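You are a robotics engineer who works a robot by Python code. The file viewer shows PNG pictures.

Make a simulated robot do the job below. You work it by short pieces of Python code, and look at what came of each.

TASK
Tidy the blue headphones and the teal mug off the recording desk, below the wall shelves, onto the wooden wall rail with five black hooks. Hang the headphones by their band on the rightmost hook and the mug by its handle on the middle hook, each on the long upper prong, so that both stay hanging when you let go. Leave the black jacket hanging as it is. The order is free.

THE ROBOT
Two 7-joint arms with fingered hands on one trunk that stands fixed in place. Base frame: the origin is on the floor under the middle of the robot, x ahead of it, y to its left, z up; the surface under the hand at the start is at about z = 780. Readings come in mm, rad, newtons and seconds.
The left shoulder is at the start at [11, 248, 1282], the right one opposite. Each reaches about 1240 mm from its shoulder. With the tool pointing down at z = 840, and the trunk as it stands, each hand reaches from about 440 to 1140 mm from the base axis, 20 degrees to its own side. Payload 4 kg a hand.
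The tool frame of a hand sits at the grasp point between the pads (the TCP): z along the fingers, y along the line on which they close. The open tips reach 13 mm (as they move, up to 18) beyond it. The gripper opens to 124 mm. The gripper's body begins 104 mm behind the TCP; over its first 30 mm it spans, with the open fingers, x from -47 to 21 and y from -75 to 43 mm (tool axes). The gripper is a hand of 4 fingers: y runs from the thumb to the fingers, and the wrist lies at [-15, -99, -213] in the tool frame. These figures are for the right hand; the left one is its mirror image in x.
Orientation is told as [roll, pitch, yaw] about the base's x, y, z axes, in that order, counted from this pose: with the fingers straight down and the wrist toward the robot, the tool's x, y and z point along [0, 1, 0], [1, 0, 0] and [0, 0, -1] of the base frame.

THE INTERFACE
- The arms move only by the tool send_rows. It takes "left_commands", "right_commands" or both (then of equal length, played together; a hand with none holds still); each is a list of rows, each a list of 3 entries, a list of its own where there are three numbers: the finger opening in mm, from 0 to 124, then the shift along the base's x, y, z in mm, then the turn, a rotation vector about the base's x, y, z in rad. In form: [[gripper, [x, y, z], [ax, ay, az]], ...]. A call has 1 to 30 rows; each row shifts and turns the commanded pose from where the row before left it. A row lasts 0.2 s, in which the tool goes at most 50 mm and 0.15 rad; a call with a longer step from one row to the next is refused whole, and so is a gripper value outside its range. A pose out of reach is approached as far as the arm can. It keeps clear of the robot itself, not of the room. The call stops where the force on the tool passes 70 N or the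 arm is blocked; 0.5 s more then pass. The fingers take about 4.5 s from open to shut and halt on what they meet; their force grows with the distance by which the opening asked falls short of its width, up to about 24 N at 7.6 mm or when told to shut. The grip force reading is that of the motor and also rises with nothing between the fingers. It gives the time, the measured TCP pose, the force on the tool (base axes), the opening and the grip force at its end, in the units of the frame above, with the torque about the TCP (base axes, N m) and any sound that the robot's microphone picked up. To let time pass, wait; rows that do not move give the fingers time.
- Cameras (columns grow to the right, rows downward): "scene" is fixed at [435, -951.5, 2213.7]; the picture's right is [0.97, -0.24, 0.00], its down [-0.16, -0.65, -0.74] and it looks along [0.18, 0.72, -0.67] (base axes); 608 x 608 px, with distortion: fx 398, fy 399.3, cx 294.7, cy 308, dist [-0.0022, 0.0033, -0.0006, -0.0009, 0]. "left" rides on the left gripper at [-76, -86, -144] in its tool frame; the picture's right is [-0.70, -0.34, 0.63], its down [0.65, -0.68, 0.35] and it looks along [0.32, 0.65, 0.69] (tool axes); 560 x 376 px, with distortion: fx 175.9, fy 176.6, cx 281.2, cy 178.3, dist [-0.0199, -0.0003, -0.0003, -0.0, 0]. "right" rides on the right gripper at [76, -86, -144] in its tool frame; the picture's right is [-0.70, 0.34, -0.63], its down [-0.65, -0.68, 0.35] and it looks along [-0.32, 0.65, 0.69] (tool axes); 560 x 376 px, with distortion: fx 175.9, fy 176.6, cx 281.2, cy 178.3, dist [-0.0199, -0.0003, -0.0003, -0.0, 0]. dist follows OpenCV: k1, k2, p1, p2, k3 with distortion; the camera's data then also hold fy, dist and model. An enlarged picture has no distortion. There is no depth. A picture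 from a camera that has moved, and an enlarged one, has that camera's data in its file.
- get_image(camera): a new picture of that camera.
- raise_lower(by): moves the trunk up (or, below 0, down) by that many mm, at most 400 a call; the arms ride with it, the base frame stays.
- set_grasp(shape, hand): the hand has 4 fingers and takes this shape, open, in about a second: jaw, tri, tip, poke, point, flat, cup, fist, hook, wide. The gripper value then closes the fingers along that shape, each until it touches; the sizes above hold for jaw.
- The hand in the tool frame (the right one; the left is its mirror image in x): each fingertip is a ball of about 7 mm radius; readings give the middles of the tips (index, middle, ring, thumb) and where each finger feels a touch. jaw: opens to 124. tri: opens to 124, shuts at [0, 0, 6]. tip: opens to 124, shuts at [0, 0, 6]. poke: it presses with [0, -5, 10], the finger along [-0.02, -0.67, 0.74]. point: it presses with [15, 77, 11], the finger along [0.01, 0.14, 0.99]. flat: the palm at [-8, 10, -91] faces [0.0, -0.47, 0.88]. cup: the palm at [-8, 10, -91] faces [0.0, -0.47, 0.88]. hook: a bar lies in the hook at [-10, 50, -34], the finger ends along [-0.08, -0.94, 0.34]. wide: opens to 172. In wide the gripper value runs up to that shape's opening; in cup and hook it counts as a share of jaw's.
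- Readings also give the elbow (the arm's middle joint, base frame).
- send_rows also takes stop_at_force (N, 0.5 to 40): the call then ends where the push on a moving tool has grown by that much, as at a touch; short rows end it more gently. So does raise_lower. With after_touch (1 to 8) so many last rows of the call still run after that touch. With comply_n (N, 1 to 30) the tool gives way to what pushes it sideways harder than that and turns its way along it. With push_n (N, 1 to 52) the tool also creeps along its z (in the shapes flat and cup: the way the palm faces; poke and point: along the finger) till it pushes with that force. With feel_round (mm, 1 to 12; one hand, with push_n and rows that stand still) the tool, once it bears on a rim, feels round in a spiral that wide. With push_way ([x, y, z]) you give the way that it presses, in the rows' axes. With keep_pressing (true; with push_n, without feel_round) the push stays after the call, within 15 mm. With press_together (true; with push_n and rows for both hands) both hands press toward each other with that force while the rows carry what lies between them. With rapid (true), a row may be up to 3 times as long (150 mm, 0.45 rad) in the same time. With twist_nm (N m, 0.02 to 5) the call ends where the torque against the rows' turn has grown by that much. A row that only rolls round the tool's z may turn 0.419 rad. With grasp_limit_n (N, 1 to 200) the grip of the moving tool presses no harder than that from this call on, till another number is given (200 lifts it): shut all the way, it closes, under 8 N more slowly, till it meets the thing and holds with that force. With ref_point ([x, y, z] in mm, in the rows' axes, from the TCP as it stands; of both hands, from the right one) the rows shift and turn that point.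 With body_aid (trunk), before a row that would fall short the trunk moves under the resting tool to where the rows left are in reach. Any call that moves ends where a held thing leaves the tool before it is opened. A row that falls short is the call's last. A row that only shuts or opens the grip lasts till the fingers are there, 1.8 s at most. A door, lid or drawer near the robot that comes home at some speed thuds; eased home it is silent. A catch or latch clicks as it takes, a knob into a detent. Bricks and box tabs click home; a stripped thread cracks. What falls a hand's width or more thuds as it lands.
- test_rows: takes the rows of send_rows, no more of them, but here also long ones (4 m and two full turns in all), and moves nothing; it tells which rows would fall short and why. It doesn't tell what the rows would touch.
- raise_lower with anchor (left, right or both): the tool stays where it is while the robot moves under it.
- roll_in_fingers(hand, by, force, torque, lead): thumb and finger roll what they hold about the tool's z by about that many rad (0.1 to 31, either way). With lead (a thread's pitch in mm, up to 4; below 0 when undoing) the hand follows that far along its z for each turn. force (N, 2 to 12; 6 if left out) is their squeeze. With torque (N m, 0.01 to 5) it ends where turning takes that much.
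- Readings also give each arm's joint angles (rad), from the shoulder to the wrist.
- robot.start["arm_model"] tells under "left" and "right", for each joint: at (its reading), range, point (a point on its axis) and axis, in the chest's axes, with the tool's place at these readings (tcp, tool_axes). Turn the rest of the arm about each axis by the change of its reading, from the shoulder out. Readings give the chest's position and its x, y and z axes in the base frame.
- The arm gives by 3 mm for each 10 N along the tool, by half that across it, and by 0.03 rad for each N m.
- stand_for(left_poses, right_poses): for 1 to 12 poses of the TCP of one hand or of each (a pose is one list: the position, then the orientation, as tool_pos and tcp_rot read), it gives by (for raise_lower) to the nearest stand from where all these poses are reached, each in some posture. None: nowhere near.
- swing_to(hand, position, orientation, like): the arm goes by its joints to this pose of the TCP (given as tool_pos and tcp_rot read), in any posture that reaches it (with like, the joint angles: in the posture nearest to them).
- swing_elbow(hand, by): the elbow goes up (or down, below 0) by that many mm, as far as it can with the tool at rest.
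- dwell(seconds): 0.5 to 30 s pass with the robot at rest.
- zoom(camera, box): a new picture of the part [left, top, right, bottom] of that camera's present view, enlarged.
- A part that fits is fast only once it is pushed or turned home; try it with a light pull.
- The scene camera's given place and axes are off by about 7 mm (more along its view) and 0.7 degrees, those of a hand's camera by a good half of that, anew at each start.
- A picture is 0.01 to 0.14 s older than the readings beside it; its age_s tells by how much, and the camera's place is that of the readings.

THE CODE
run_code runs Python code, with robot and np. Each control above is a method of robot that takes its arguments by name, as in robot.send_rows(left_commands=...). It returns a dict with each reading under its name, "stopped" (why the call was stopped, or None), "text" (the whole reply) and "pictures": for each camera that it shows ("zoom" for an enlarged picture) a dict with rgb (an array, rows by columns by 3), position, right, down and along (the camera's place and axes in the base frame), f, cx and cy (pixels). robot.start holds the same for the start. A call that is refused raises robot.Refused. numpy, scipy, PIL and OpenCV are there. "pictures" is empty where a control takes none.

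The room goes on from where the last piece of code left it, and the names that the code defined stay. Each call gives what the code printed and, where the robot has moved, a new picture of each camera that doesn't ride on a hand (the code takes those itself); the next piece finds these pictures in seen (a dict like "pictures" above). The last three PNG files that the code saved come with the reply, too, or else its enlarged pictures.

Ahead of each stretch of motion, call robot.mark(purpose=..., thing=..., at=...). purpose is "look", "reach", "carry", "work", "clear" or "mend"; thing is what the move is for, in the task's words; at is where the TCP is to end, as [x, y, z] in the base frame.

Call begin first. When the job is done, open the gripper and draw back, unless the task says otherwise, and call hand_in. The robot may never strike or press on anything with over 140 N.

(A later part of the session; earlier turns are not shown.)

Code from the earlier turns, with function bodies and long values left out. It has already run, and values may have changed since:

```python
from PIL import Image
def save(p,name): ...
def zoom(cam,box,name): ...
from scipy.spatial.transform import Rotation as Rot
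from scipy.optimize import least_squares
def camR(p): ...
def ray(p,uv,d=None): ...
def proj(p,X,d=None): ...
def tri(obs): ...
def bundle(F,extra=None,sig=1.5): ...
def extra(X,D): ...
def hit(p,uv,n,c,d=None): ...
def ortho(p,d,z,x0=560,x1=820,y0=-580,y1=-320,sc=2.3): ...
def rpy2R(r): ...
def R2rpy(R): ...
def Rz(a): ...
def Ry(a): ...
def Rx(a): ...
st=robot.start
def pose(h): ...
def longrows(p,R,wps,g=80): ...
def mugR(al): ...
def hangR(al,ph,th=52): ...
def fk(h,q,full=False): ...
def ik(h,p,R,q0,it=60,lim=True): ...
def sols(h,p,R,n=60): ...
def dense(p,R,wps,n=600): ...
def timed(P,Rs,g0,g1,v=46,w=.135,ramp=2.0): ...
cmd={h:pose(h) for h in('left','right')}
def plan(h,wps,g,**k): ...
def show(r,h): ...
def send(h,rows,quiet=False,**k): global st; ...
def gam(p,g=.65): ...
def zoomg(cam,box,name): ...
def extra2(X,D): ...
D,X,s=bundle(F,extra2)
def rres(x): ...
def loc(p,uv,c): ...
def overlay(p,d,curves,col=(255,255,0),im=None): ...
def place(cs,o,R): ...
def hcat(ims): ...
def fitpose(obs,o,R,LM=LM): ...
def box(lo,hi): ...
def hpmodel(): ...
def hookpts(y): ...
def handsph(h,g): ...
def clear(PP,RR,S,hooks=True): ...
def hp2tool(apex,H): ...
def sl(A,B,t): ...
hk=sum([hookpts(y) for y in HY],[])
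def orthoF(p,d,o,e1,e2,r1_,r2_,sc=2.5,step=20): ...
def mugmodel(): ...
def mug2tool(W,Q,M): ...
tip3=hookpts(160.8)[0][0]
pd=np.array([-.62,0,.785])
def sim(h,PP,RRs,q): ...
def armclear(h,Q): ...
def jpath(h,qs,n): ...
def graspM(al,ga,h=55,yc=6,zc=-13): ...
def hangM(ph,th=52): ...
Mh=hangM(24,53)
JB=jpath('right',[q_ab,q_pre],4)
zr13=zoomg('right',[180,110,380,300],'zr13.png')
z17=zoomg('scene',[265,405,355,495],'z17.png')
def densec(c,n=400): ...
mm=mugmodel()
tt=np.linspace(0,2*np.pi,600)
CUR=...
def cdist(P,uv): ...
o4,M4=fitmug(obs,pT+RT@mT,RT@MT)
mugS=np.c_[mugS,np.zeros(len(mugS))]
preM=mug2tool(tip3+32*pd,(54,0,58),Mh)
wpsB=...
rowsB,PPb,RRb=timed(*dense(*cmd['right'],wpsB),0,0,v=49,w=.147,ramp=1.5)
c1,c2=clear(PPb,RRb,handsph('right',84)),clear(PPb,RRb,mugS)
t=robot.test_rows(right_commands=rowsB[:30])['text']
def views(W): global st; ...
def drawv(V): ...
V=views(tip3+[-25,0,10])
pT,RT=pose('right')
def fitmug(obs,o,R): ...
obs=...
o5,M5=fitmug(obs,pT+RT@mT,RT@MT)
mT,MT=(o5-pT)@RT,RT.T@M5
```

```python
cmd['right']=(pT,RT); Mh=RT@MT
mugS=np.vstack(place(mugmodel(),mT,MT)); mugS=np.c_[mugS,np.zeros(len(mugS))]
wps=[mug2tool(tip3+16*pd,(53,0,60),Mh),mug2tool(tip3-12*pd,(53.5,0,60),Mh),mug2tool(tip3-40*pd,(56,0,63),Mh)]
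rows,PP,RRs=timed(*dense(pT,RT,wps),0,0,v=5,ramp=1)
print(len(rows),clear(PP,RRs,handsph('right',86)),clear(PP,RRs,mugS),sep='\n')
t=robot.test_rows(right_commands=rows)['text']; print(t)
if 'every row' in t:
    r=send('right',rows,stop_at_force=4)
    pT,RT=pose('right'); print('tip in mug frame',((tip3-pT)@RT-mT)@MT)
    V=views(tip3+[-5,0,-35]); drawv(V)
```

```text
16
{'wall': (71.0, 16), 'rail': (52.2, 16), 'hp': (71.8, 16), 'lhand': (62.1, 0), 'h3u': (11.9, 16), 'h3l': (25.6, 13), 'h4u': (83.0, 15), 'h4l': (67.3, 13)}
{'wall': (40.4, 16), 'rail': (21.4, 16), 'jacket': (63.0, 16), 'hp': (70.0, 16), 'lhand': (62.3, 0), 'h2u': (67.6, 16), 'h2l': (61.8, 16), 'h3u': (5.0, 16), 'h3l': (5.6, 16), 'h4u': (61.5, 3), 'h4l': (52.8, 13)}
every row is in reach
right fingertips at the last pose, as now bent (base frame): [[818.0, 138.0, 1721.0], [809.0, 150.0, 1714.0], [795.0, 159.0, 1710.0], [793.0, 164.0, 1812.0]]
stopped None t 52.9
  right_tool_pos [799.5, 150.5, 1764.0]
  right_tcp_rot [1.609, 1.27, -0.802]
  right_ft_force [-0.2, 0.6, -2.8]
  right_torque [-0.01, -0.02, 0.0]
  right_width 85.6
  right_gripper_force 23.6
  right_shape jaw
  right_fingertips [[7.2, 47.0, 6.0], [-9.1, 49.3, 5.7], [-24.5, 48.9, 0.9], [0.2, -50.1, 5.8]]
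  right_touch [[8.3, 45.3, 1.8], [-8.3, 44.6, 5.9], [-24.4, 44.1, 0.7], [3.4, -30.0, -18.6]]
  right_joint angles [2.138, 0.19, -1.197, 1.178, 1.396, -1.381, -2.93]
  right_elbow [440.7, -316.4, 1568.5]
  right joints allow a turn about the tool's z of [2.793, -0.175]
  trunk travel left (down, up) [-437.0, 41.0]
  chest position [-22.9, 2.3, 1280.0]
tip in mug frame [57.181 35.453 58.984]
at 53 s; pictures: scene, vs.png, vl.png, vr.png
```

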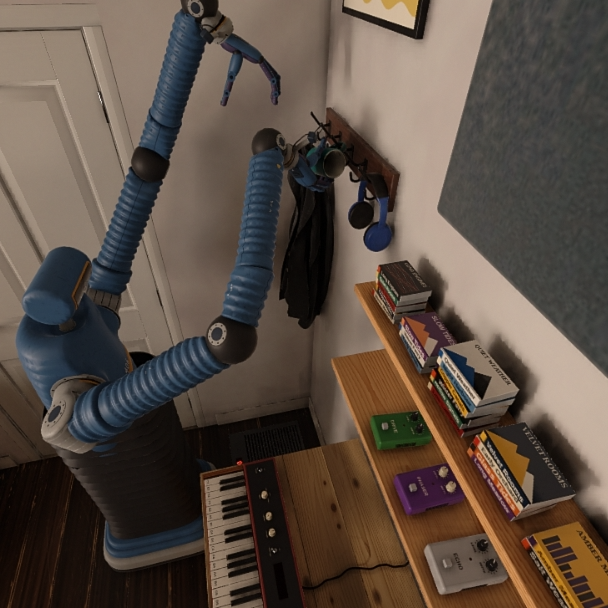

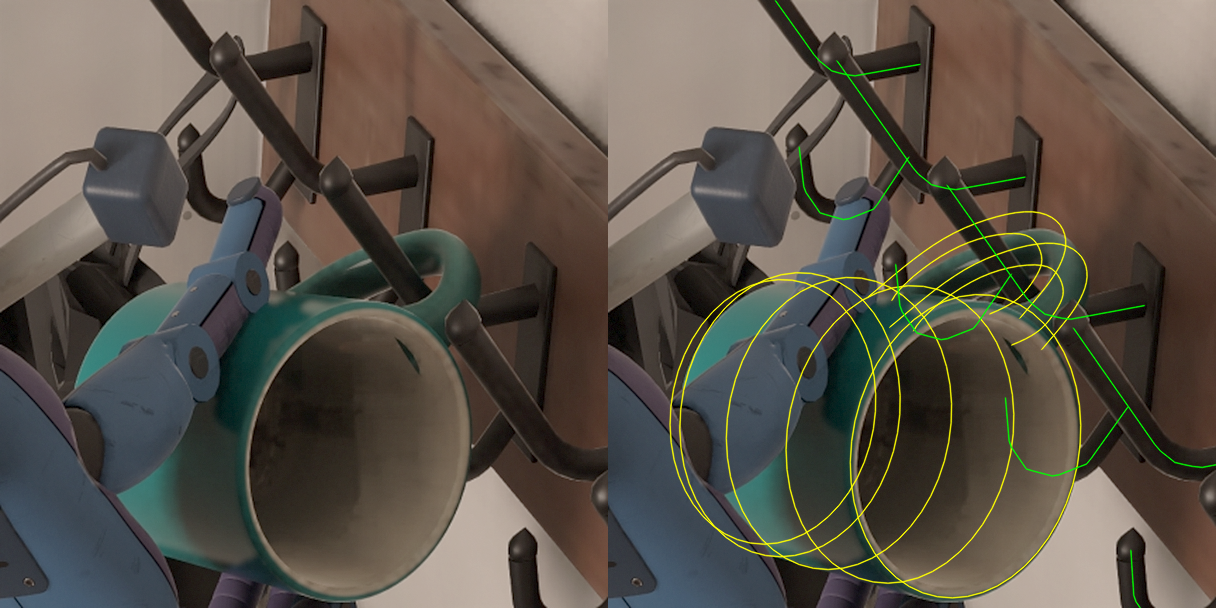

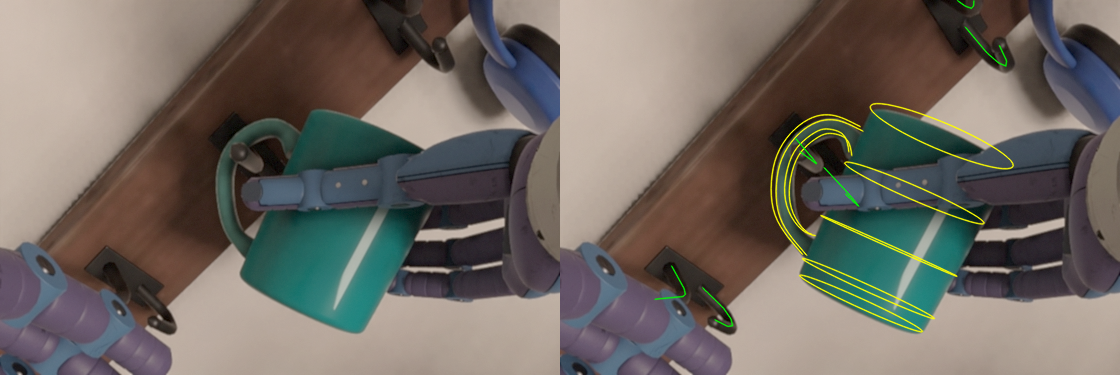

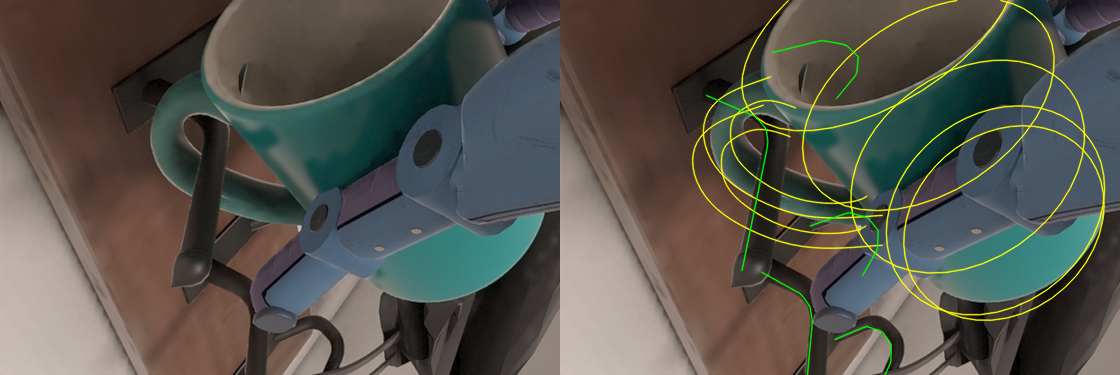

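```python
r=send('right',[[0,[0.85,0.2,-1.9],[0,0,0]]]*7,stop_at_force=2.0)
pT,RT=pose('right'); print('tip in mug frame',((tip3-pT)@RT-mT)@MT)
V=views(tip3+[-5,0,-35]); drawv(V)
```

```text
stopped stopped in row 5 (right hand): the force on the tool changed by as much as was asked; the commanded pose now lies on the row's line, as far along as the tool got t 54.3
  right_tool_pos [801.0, 150.8, 1758.7]
  right_tcp_rot [1.616, 1.268, -0.798]
  right_ft_force [0.4, -0.1, -1.3]
  right_torque [-0.03, -0.11, -0.04]
  right_width 85.4
  right_gripper_force 23.8
  right_shape jaw
  right_fingertips [[7.2, 47.0, 6.0], [-9.1, 49.3, 5.7], [-24.5, 48.9, 0.9], [0.2, -50.1, 5.8]]
  right_touch [[8.0, 44.9, 2.3], [-8.7, 45.1, 5.8], [-24.6, 44.0, 1.1], [2.9, -29.5, -19.4]]
  right_joint angles [2.131, 0.194, -1.197, 1.189, 1.389, -1.375, -2.925]
  right_elbow [444.8, -316.1, 1566.6]
  right joints allow a turn about the tool's z of [2.793, -0.175]
  trunk travel left (down, up) [-437.0, 41.0]
  chest position [-23.1, 2.2, 1279.9]
  stopped in row 5 (right hand) the force on the tool changed by as much as was asked; the commanded pose now lies on the row's line, as far along as the tool got
tip in mug frame [59.105 40.435 59.957]
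at 54 s; pictures: scene, vs.png, vl.png, vr.png
```

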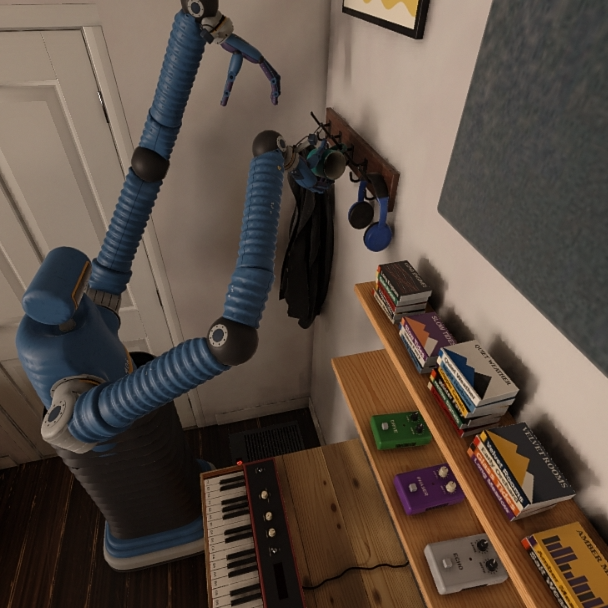

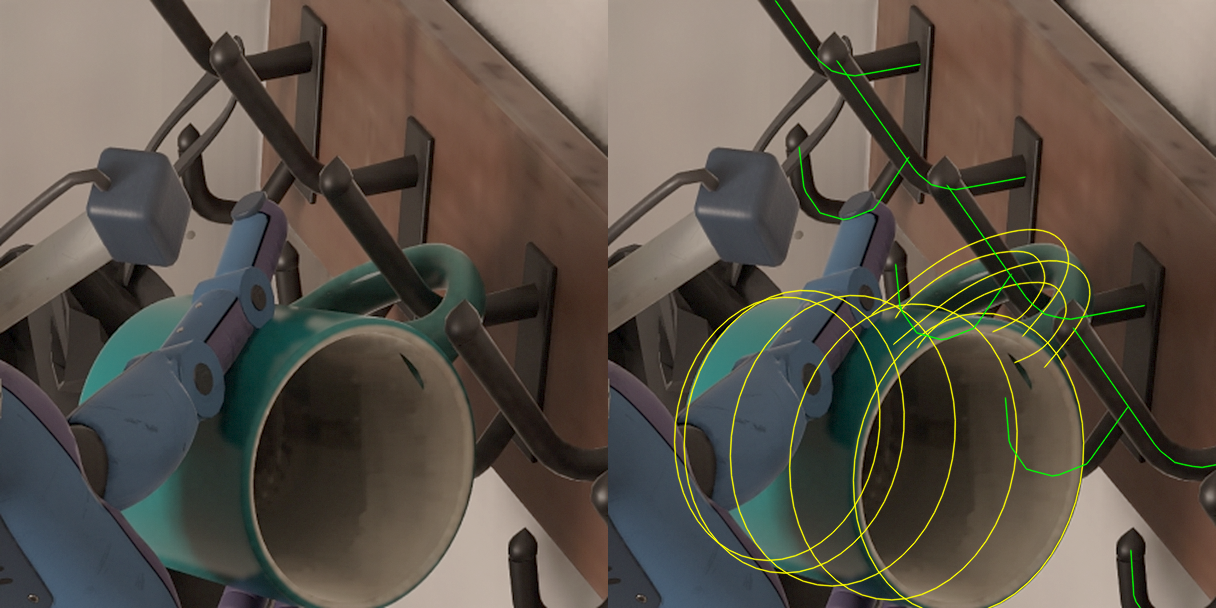

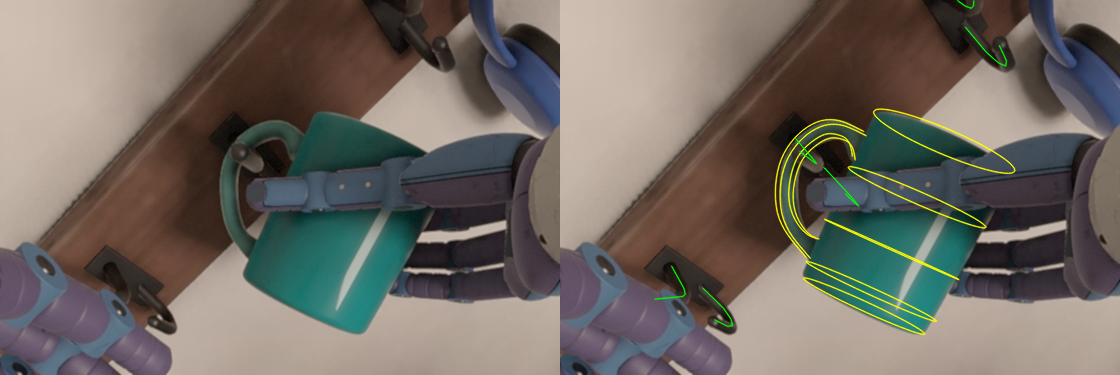

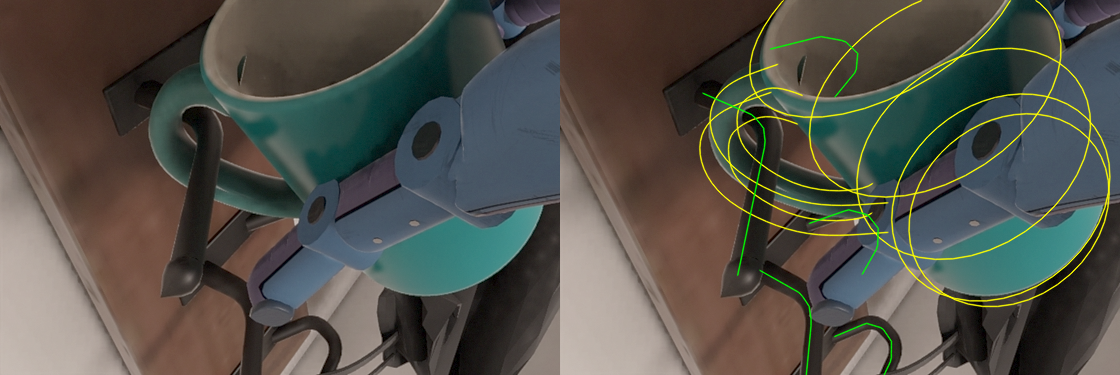

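```python
park2=np.array([655,45,1725.])
robot.mark(purpose='clear',thing='teal mug',at=park2.tolist())
r=send('right',[[124,[0,0,0],[0,0,0]]])
V=views(tip3+[-5,0,-55]); drawv(V)
```

```text
stopped None t 56.1
  right_tool_pos [801.8, 150.3, 1757.0]
  right_tcp_rot [1.609, 1.271, -0.803]
  right_ft_force [-0.3, 0.2, 0.6]
  right_mean force [0.22, 0.12, -0.72]
  right_torque [-0.01, 0.0, -0.01]
  right_width 117.9
  right_gripper_force 0.2
  right_shape jaw
  right_fingertips [[8.4, 69.7, 5.3], [-9.0, 70.4, 5.1], [-25.8, 69.5, 0.5], [0.1, -68.6, 0.6]]
  right_joint angles [2.129, 0.194, -1.197, 1.187, 1.393, -1.377, -2.925]
  right_elbow [446.6, -315.6, 1564.7]
  right joints allow a turn about the tool's z of [2.793, -0.175]
  trunk travel left (down, up) [-437.0, 41.0]
  chest position [-23.2, 2.1, 1280.0]
at 57 s; pictures: scene, vs.png, vl.png, vr.png
```

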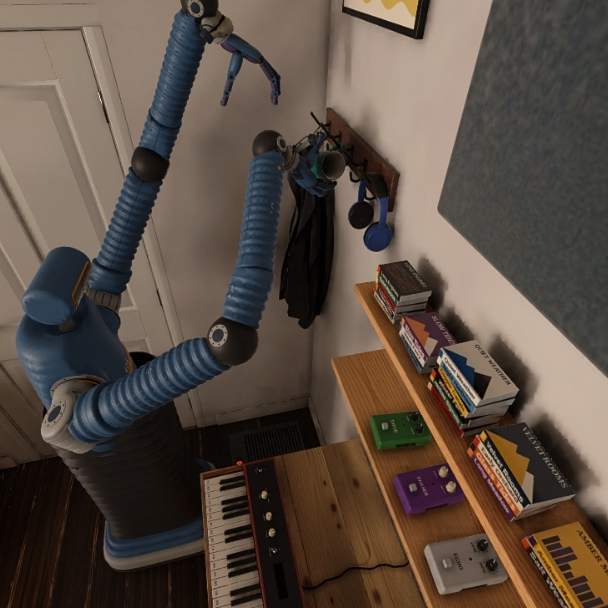

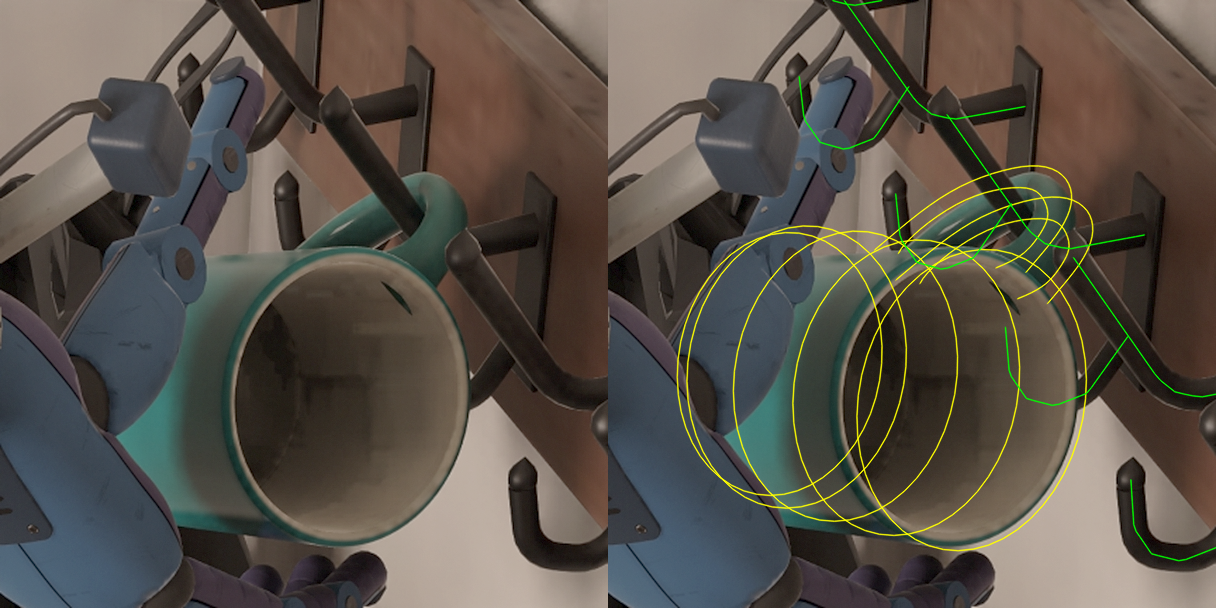

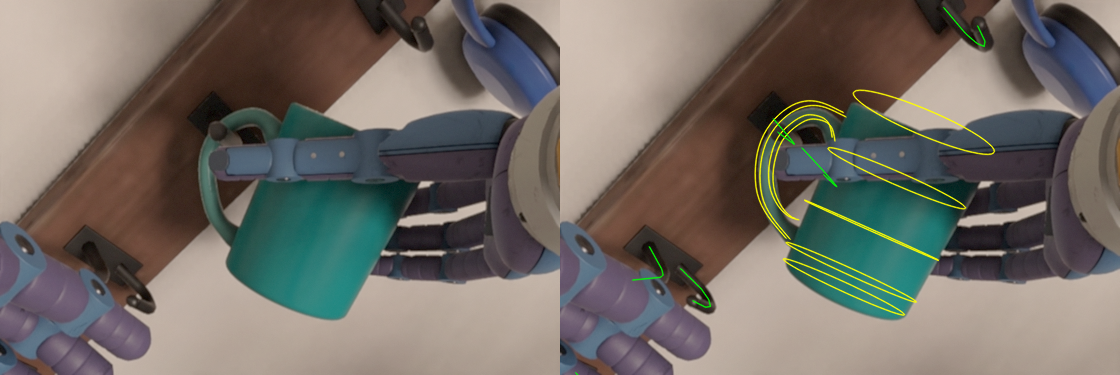

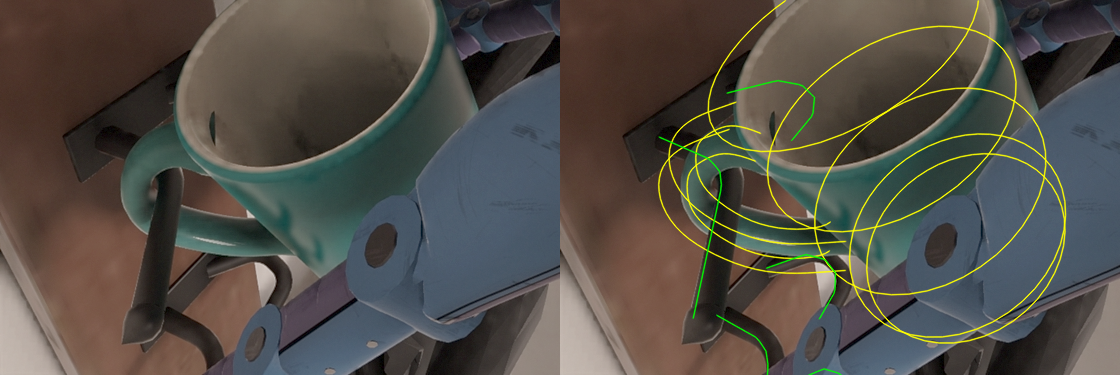

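```python
pT,RT=pose('right'); cmd['right']=(pT,RT)
rows=plan('right',[(pT-35*RT[:,2]+5*RT[:,1],RT),(pT-90*RT[:,2]+6*RT[:,1],RT),(park2,RT)],124,v=24)
print(pT-180*RT[:,2]+6*RT[:,1])
t=robot.test_rows(right_commands=rows)['text']; print(t)
if 'every row' in t:
    r=send('right',rows)
    za=zoomg('scene',[285,115,425,255],'za.png')
    robot.dwell(seconds=2)
    zb=zoomg('scene',[285,115,425,255],'zb.png')
    Image.fromarray(hcat([gam(za),gam(zb)])).save('zb.png')
    zoomg('left',[260,10,440,180],'zc.png')
    zoomg('right',[170,90,370,260],'zd.png')
```

```text
[ 669.063   28.823 1749.237]
every row is in reach
right fingertips at the last pose, as now bent (base frame): [[678.0, 29.0, 1663.0], [668.0, 40.0, 1657.0], [653.0, 49.0, 1652.0], [641.0, 61.0, 1792.0]]
stopped None t 61.6
  right_tool_pos [655.3, 45.9, 1726.3]
  right_tcp_rot [1.613, 1.271, -0.801]
  right_ft_force [0.6, -1.1, -0.7]
  right_torque [0.0, -0.01, 0.0]
  right_width 117.9
  right_gripper_force 0.0
  right_shape jaw
  right_fingertips [[8.4, 69.7, 5.3], [-9.0, 70.4, 5.1], [-25.8, 69.5, 0.5], [0.1, -68.6, 0.6]]
  right_joint angles [2.128, 0.476, -1.124, 1.679, 1.463, -1.494, -2.707]
  right_elbow [407.4, -458.1, 1543.7]
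  right joints allow a turn about the tool's z of [2.443, -2.618]
  trunk travel left (down, up) [-437.0, 41.0]
  chest position [-24.2, 0.1, 1278.8]
at 65 s; pictures: scene, zb.png, zc.png, zd.png
```

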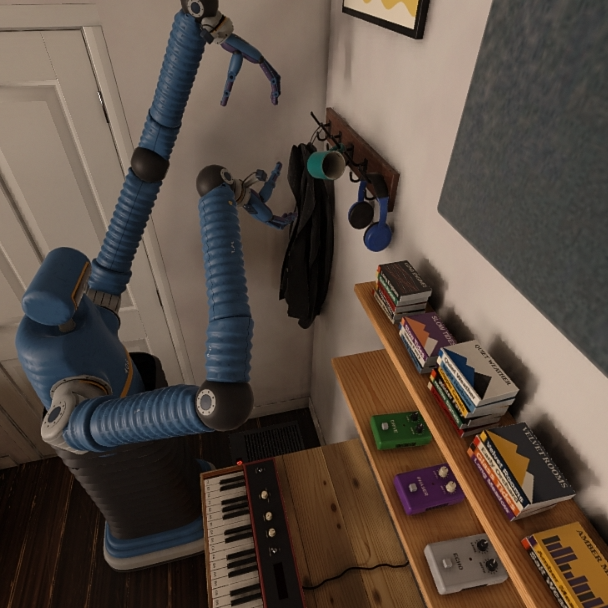

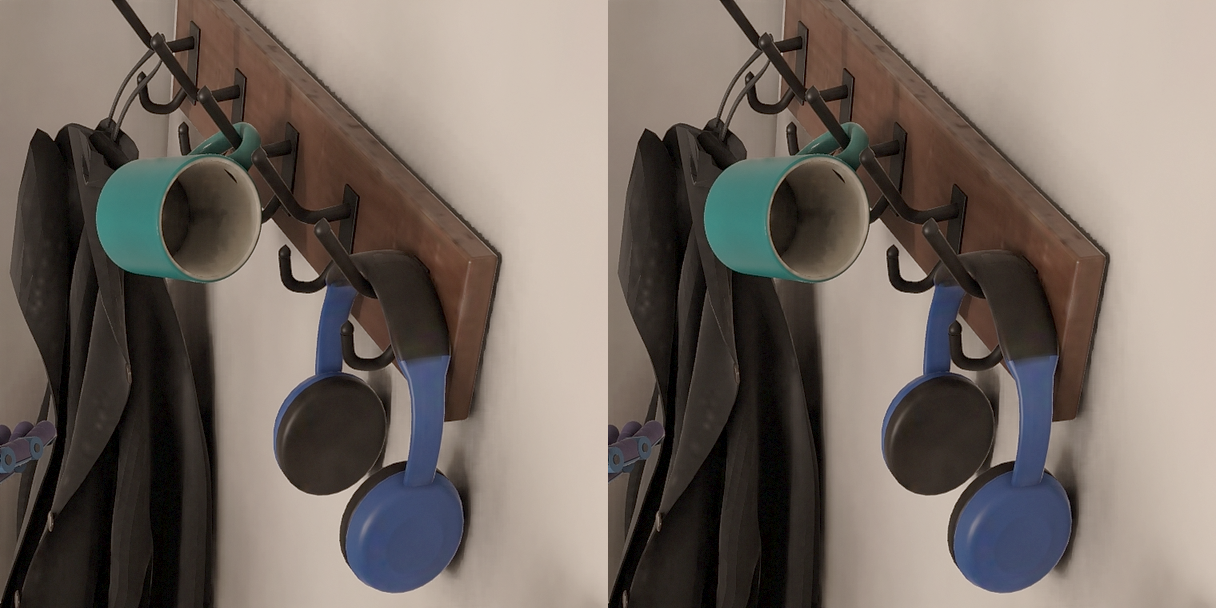

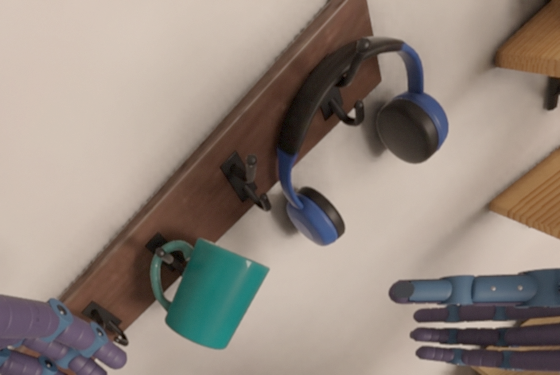

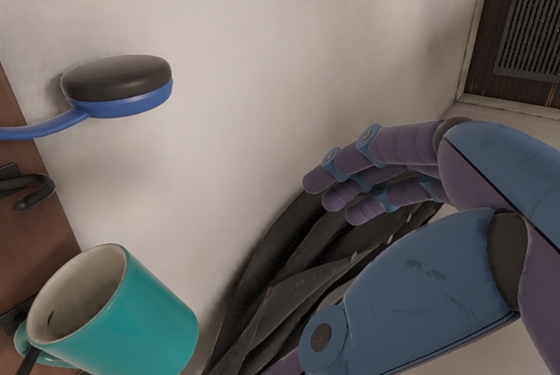

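Request:
hand_in()

```text
Handed in.
```

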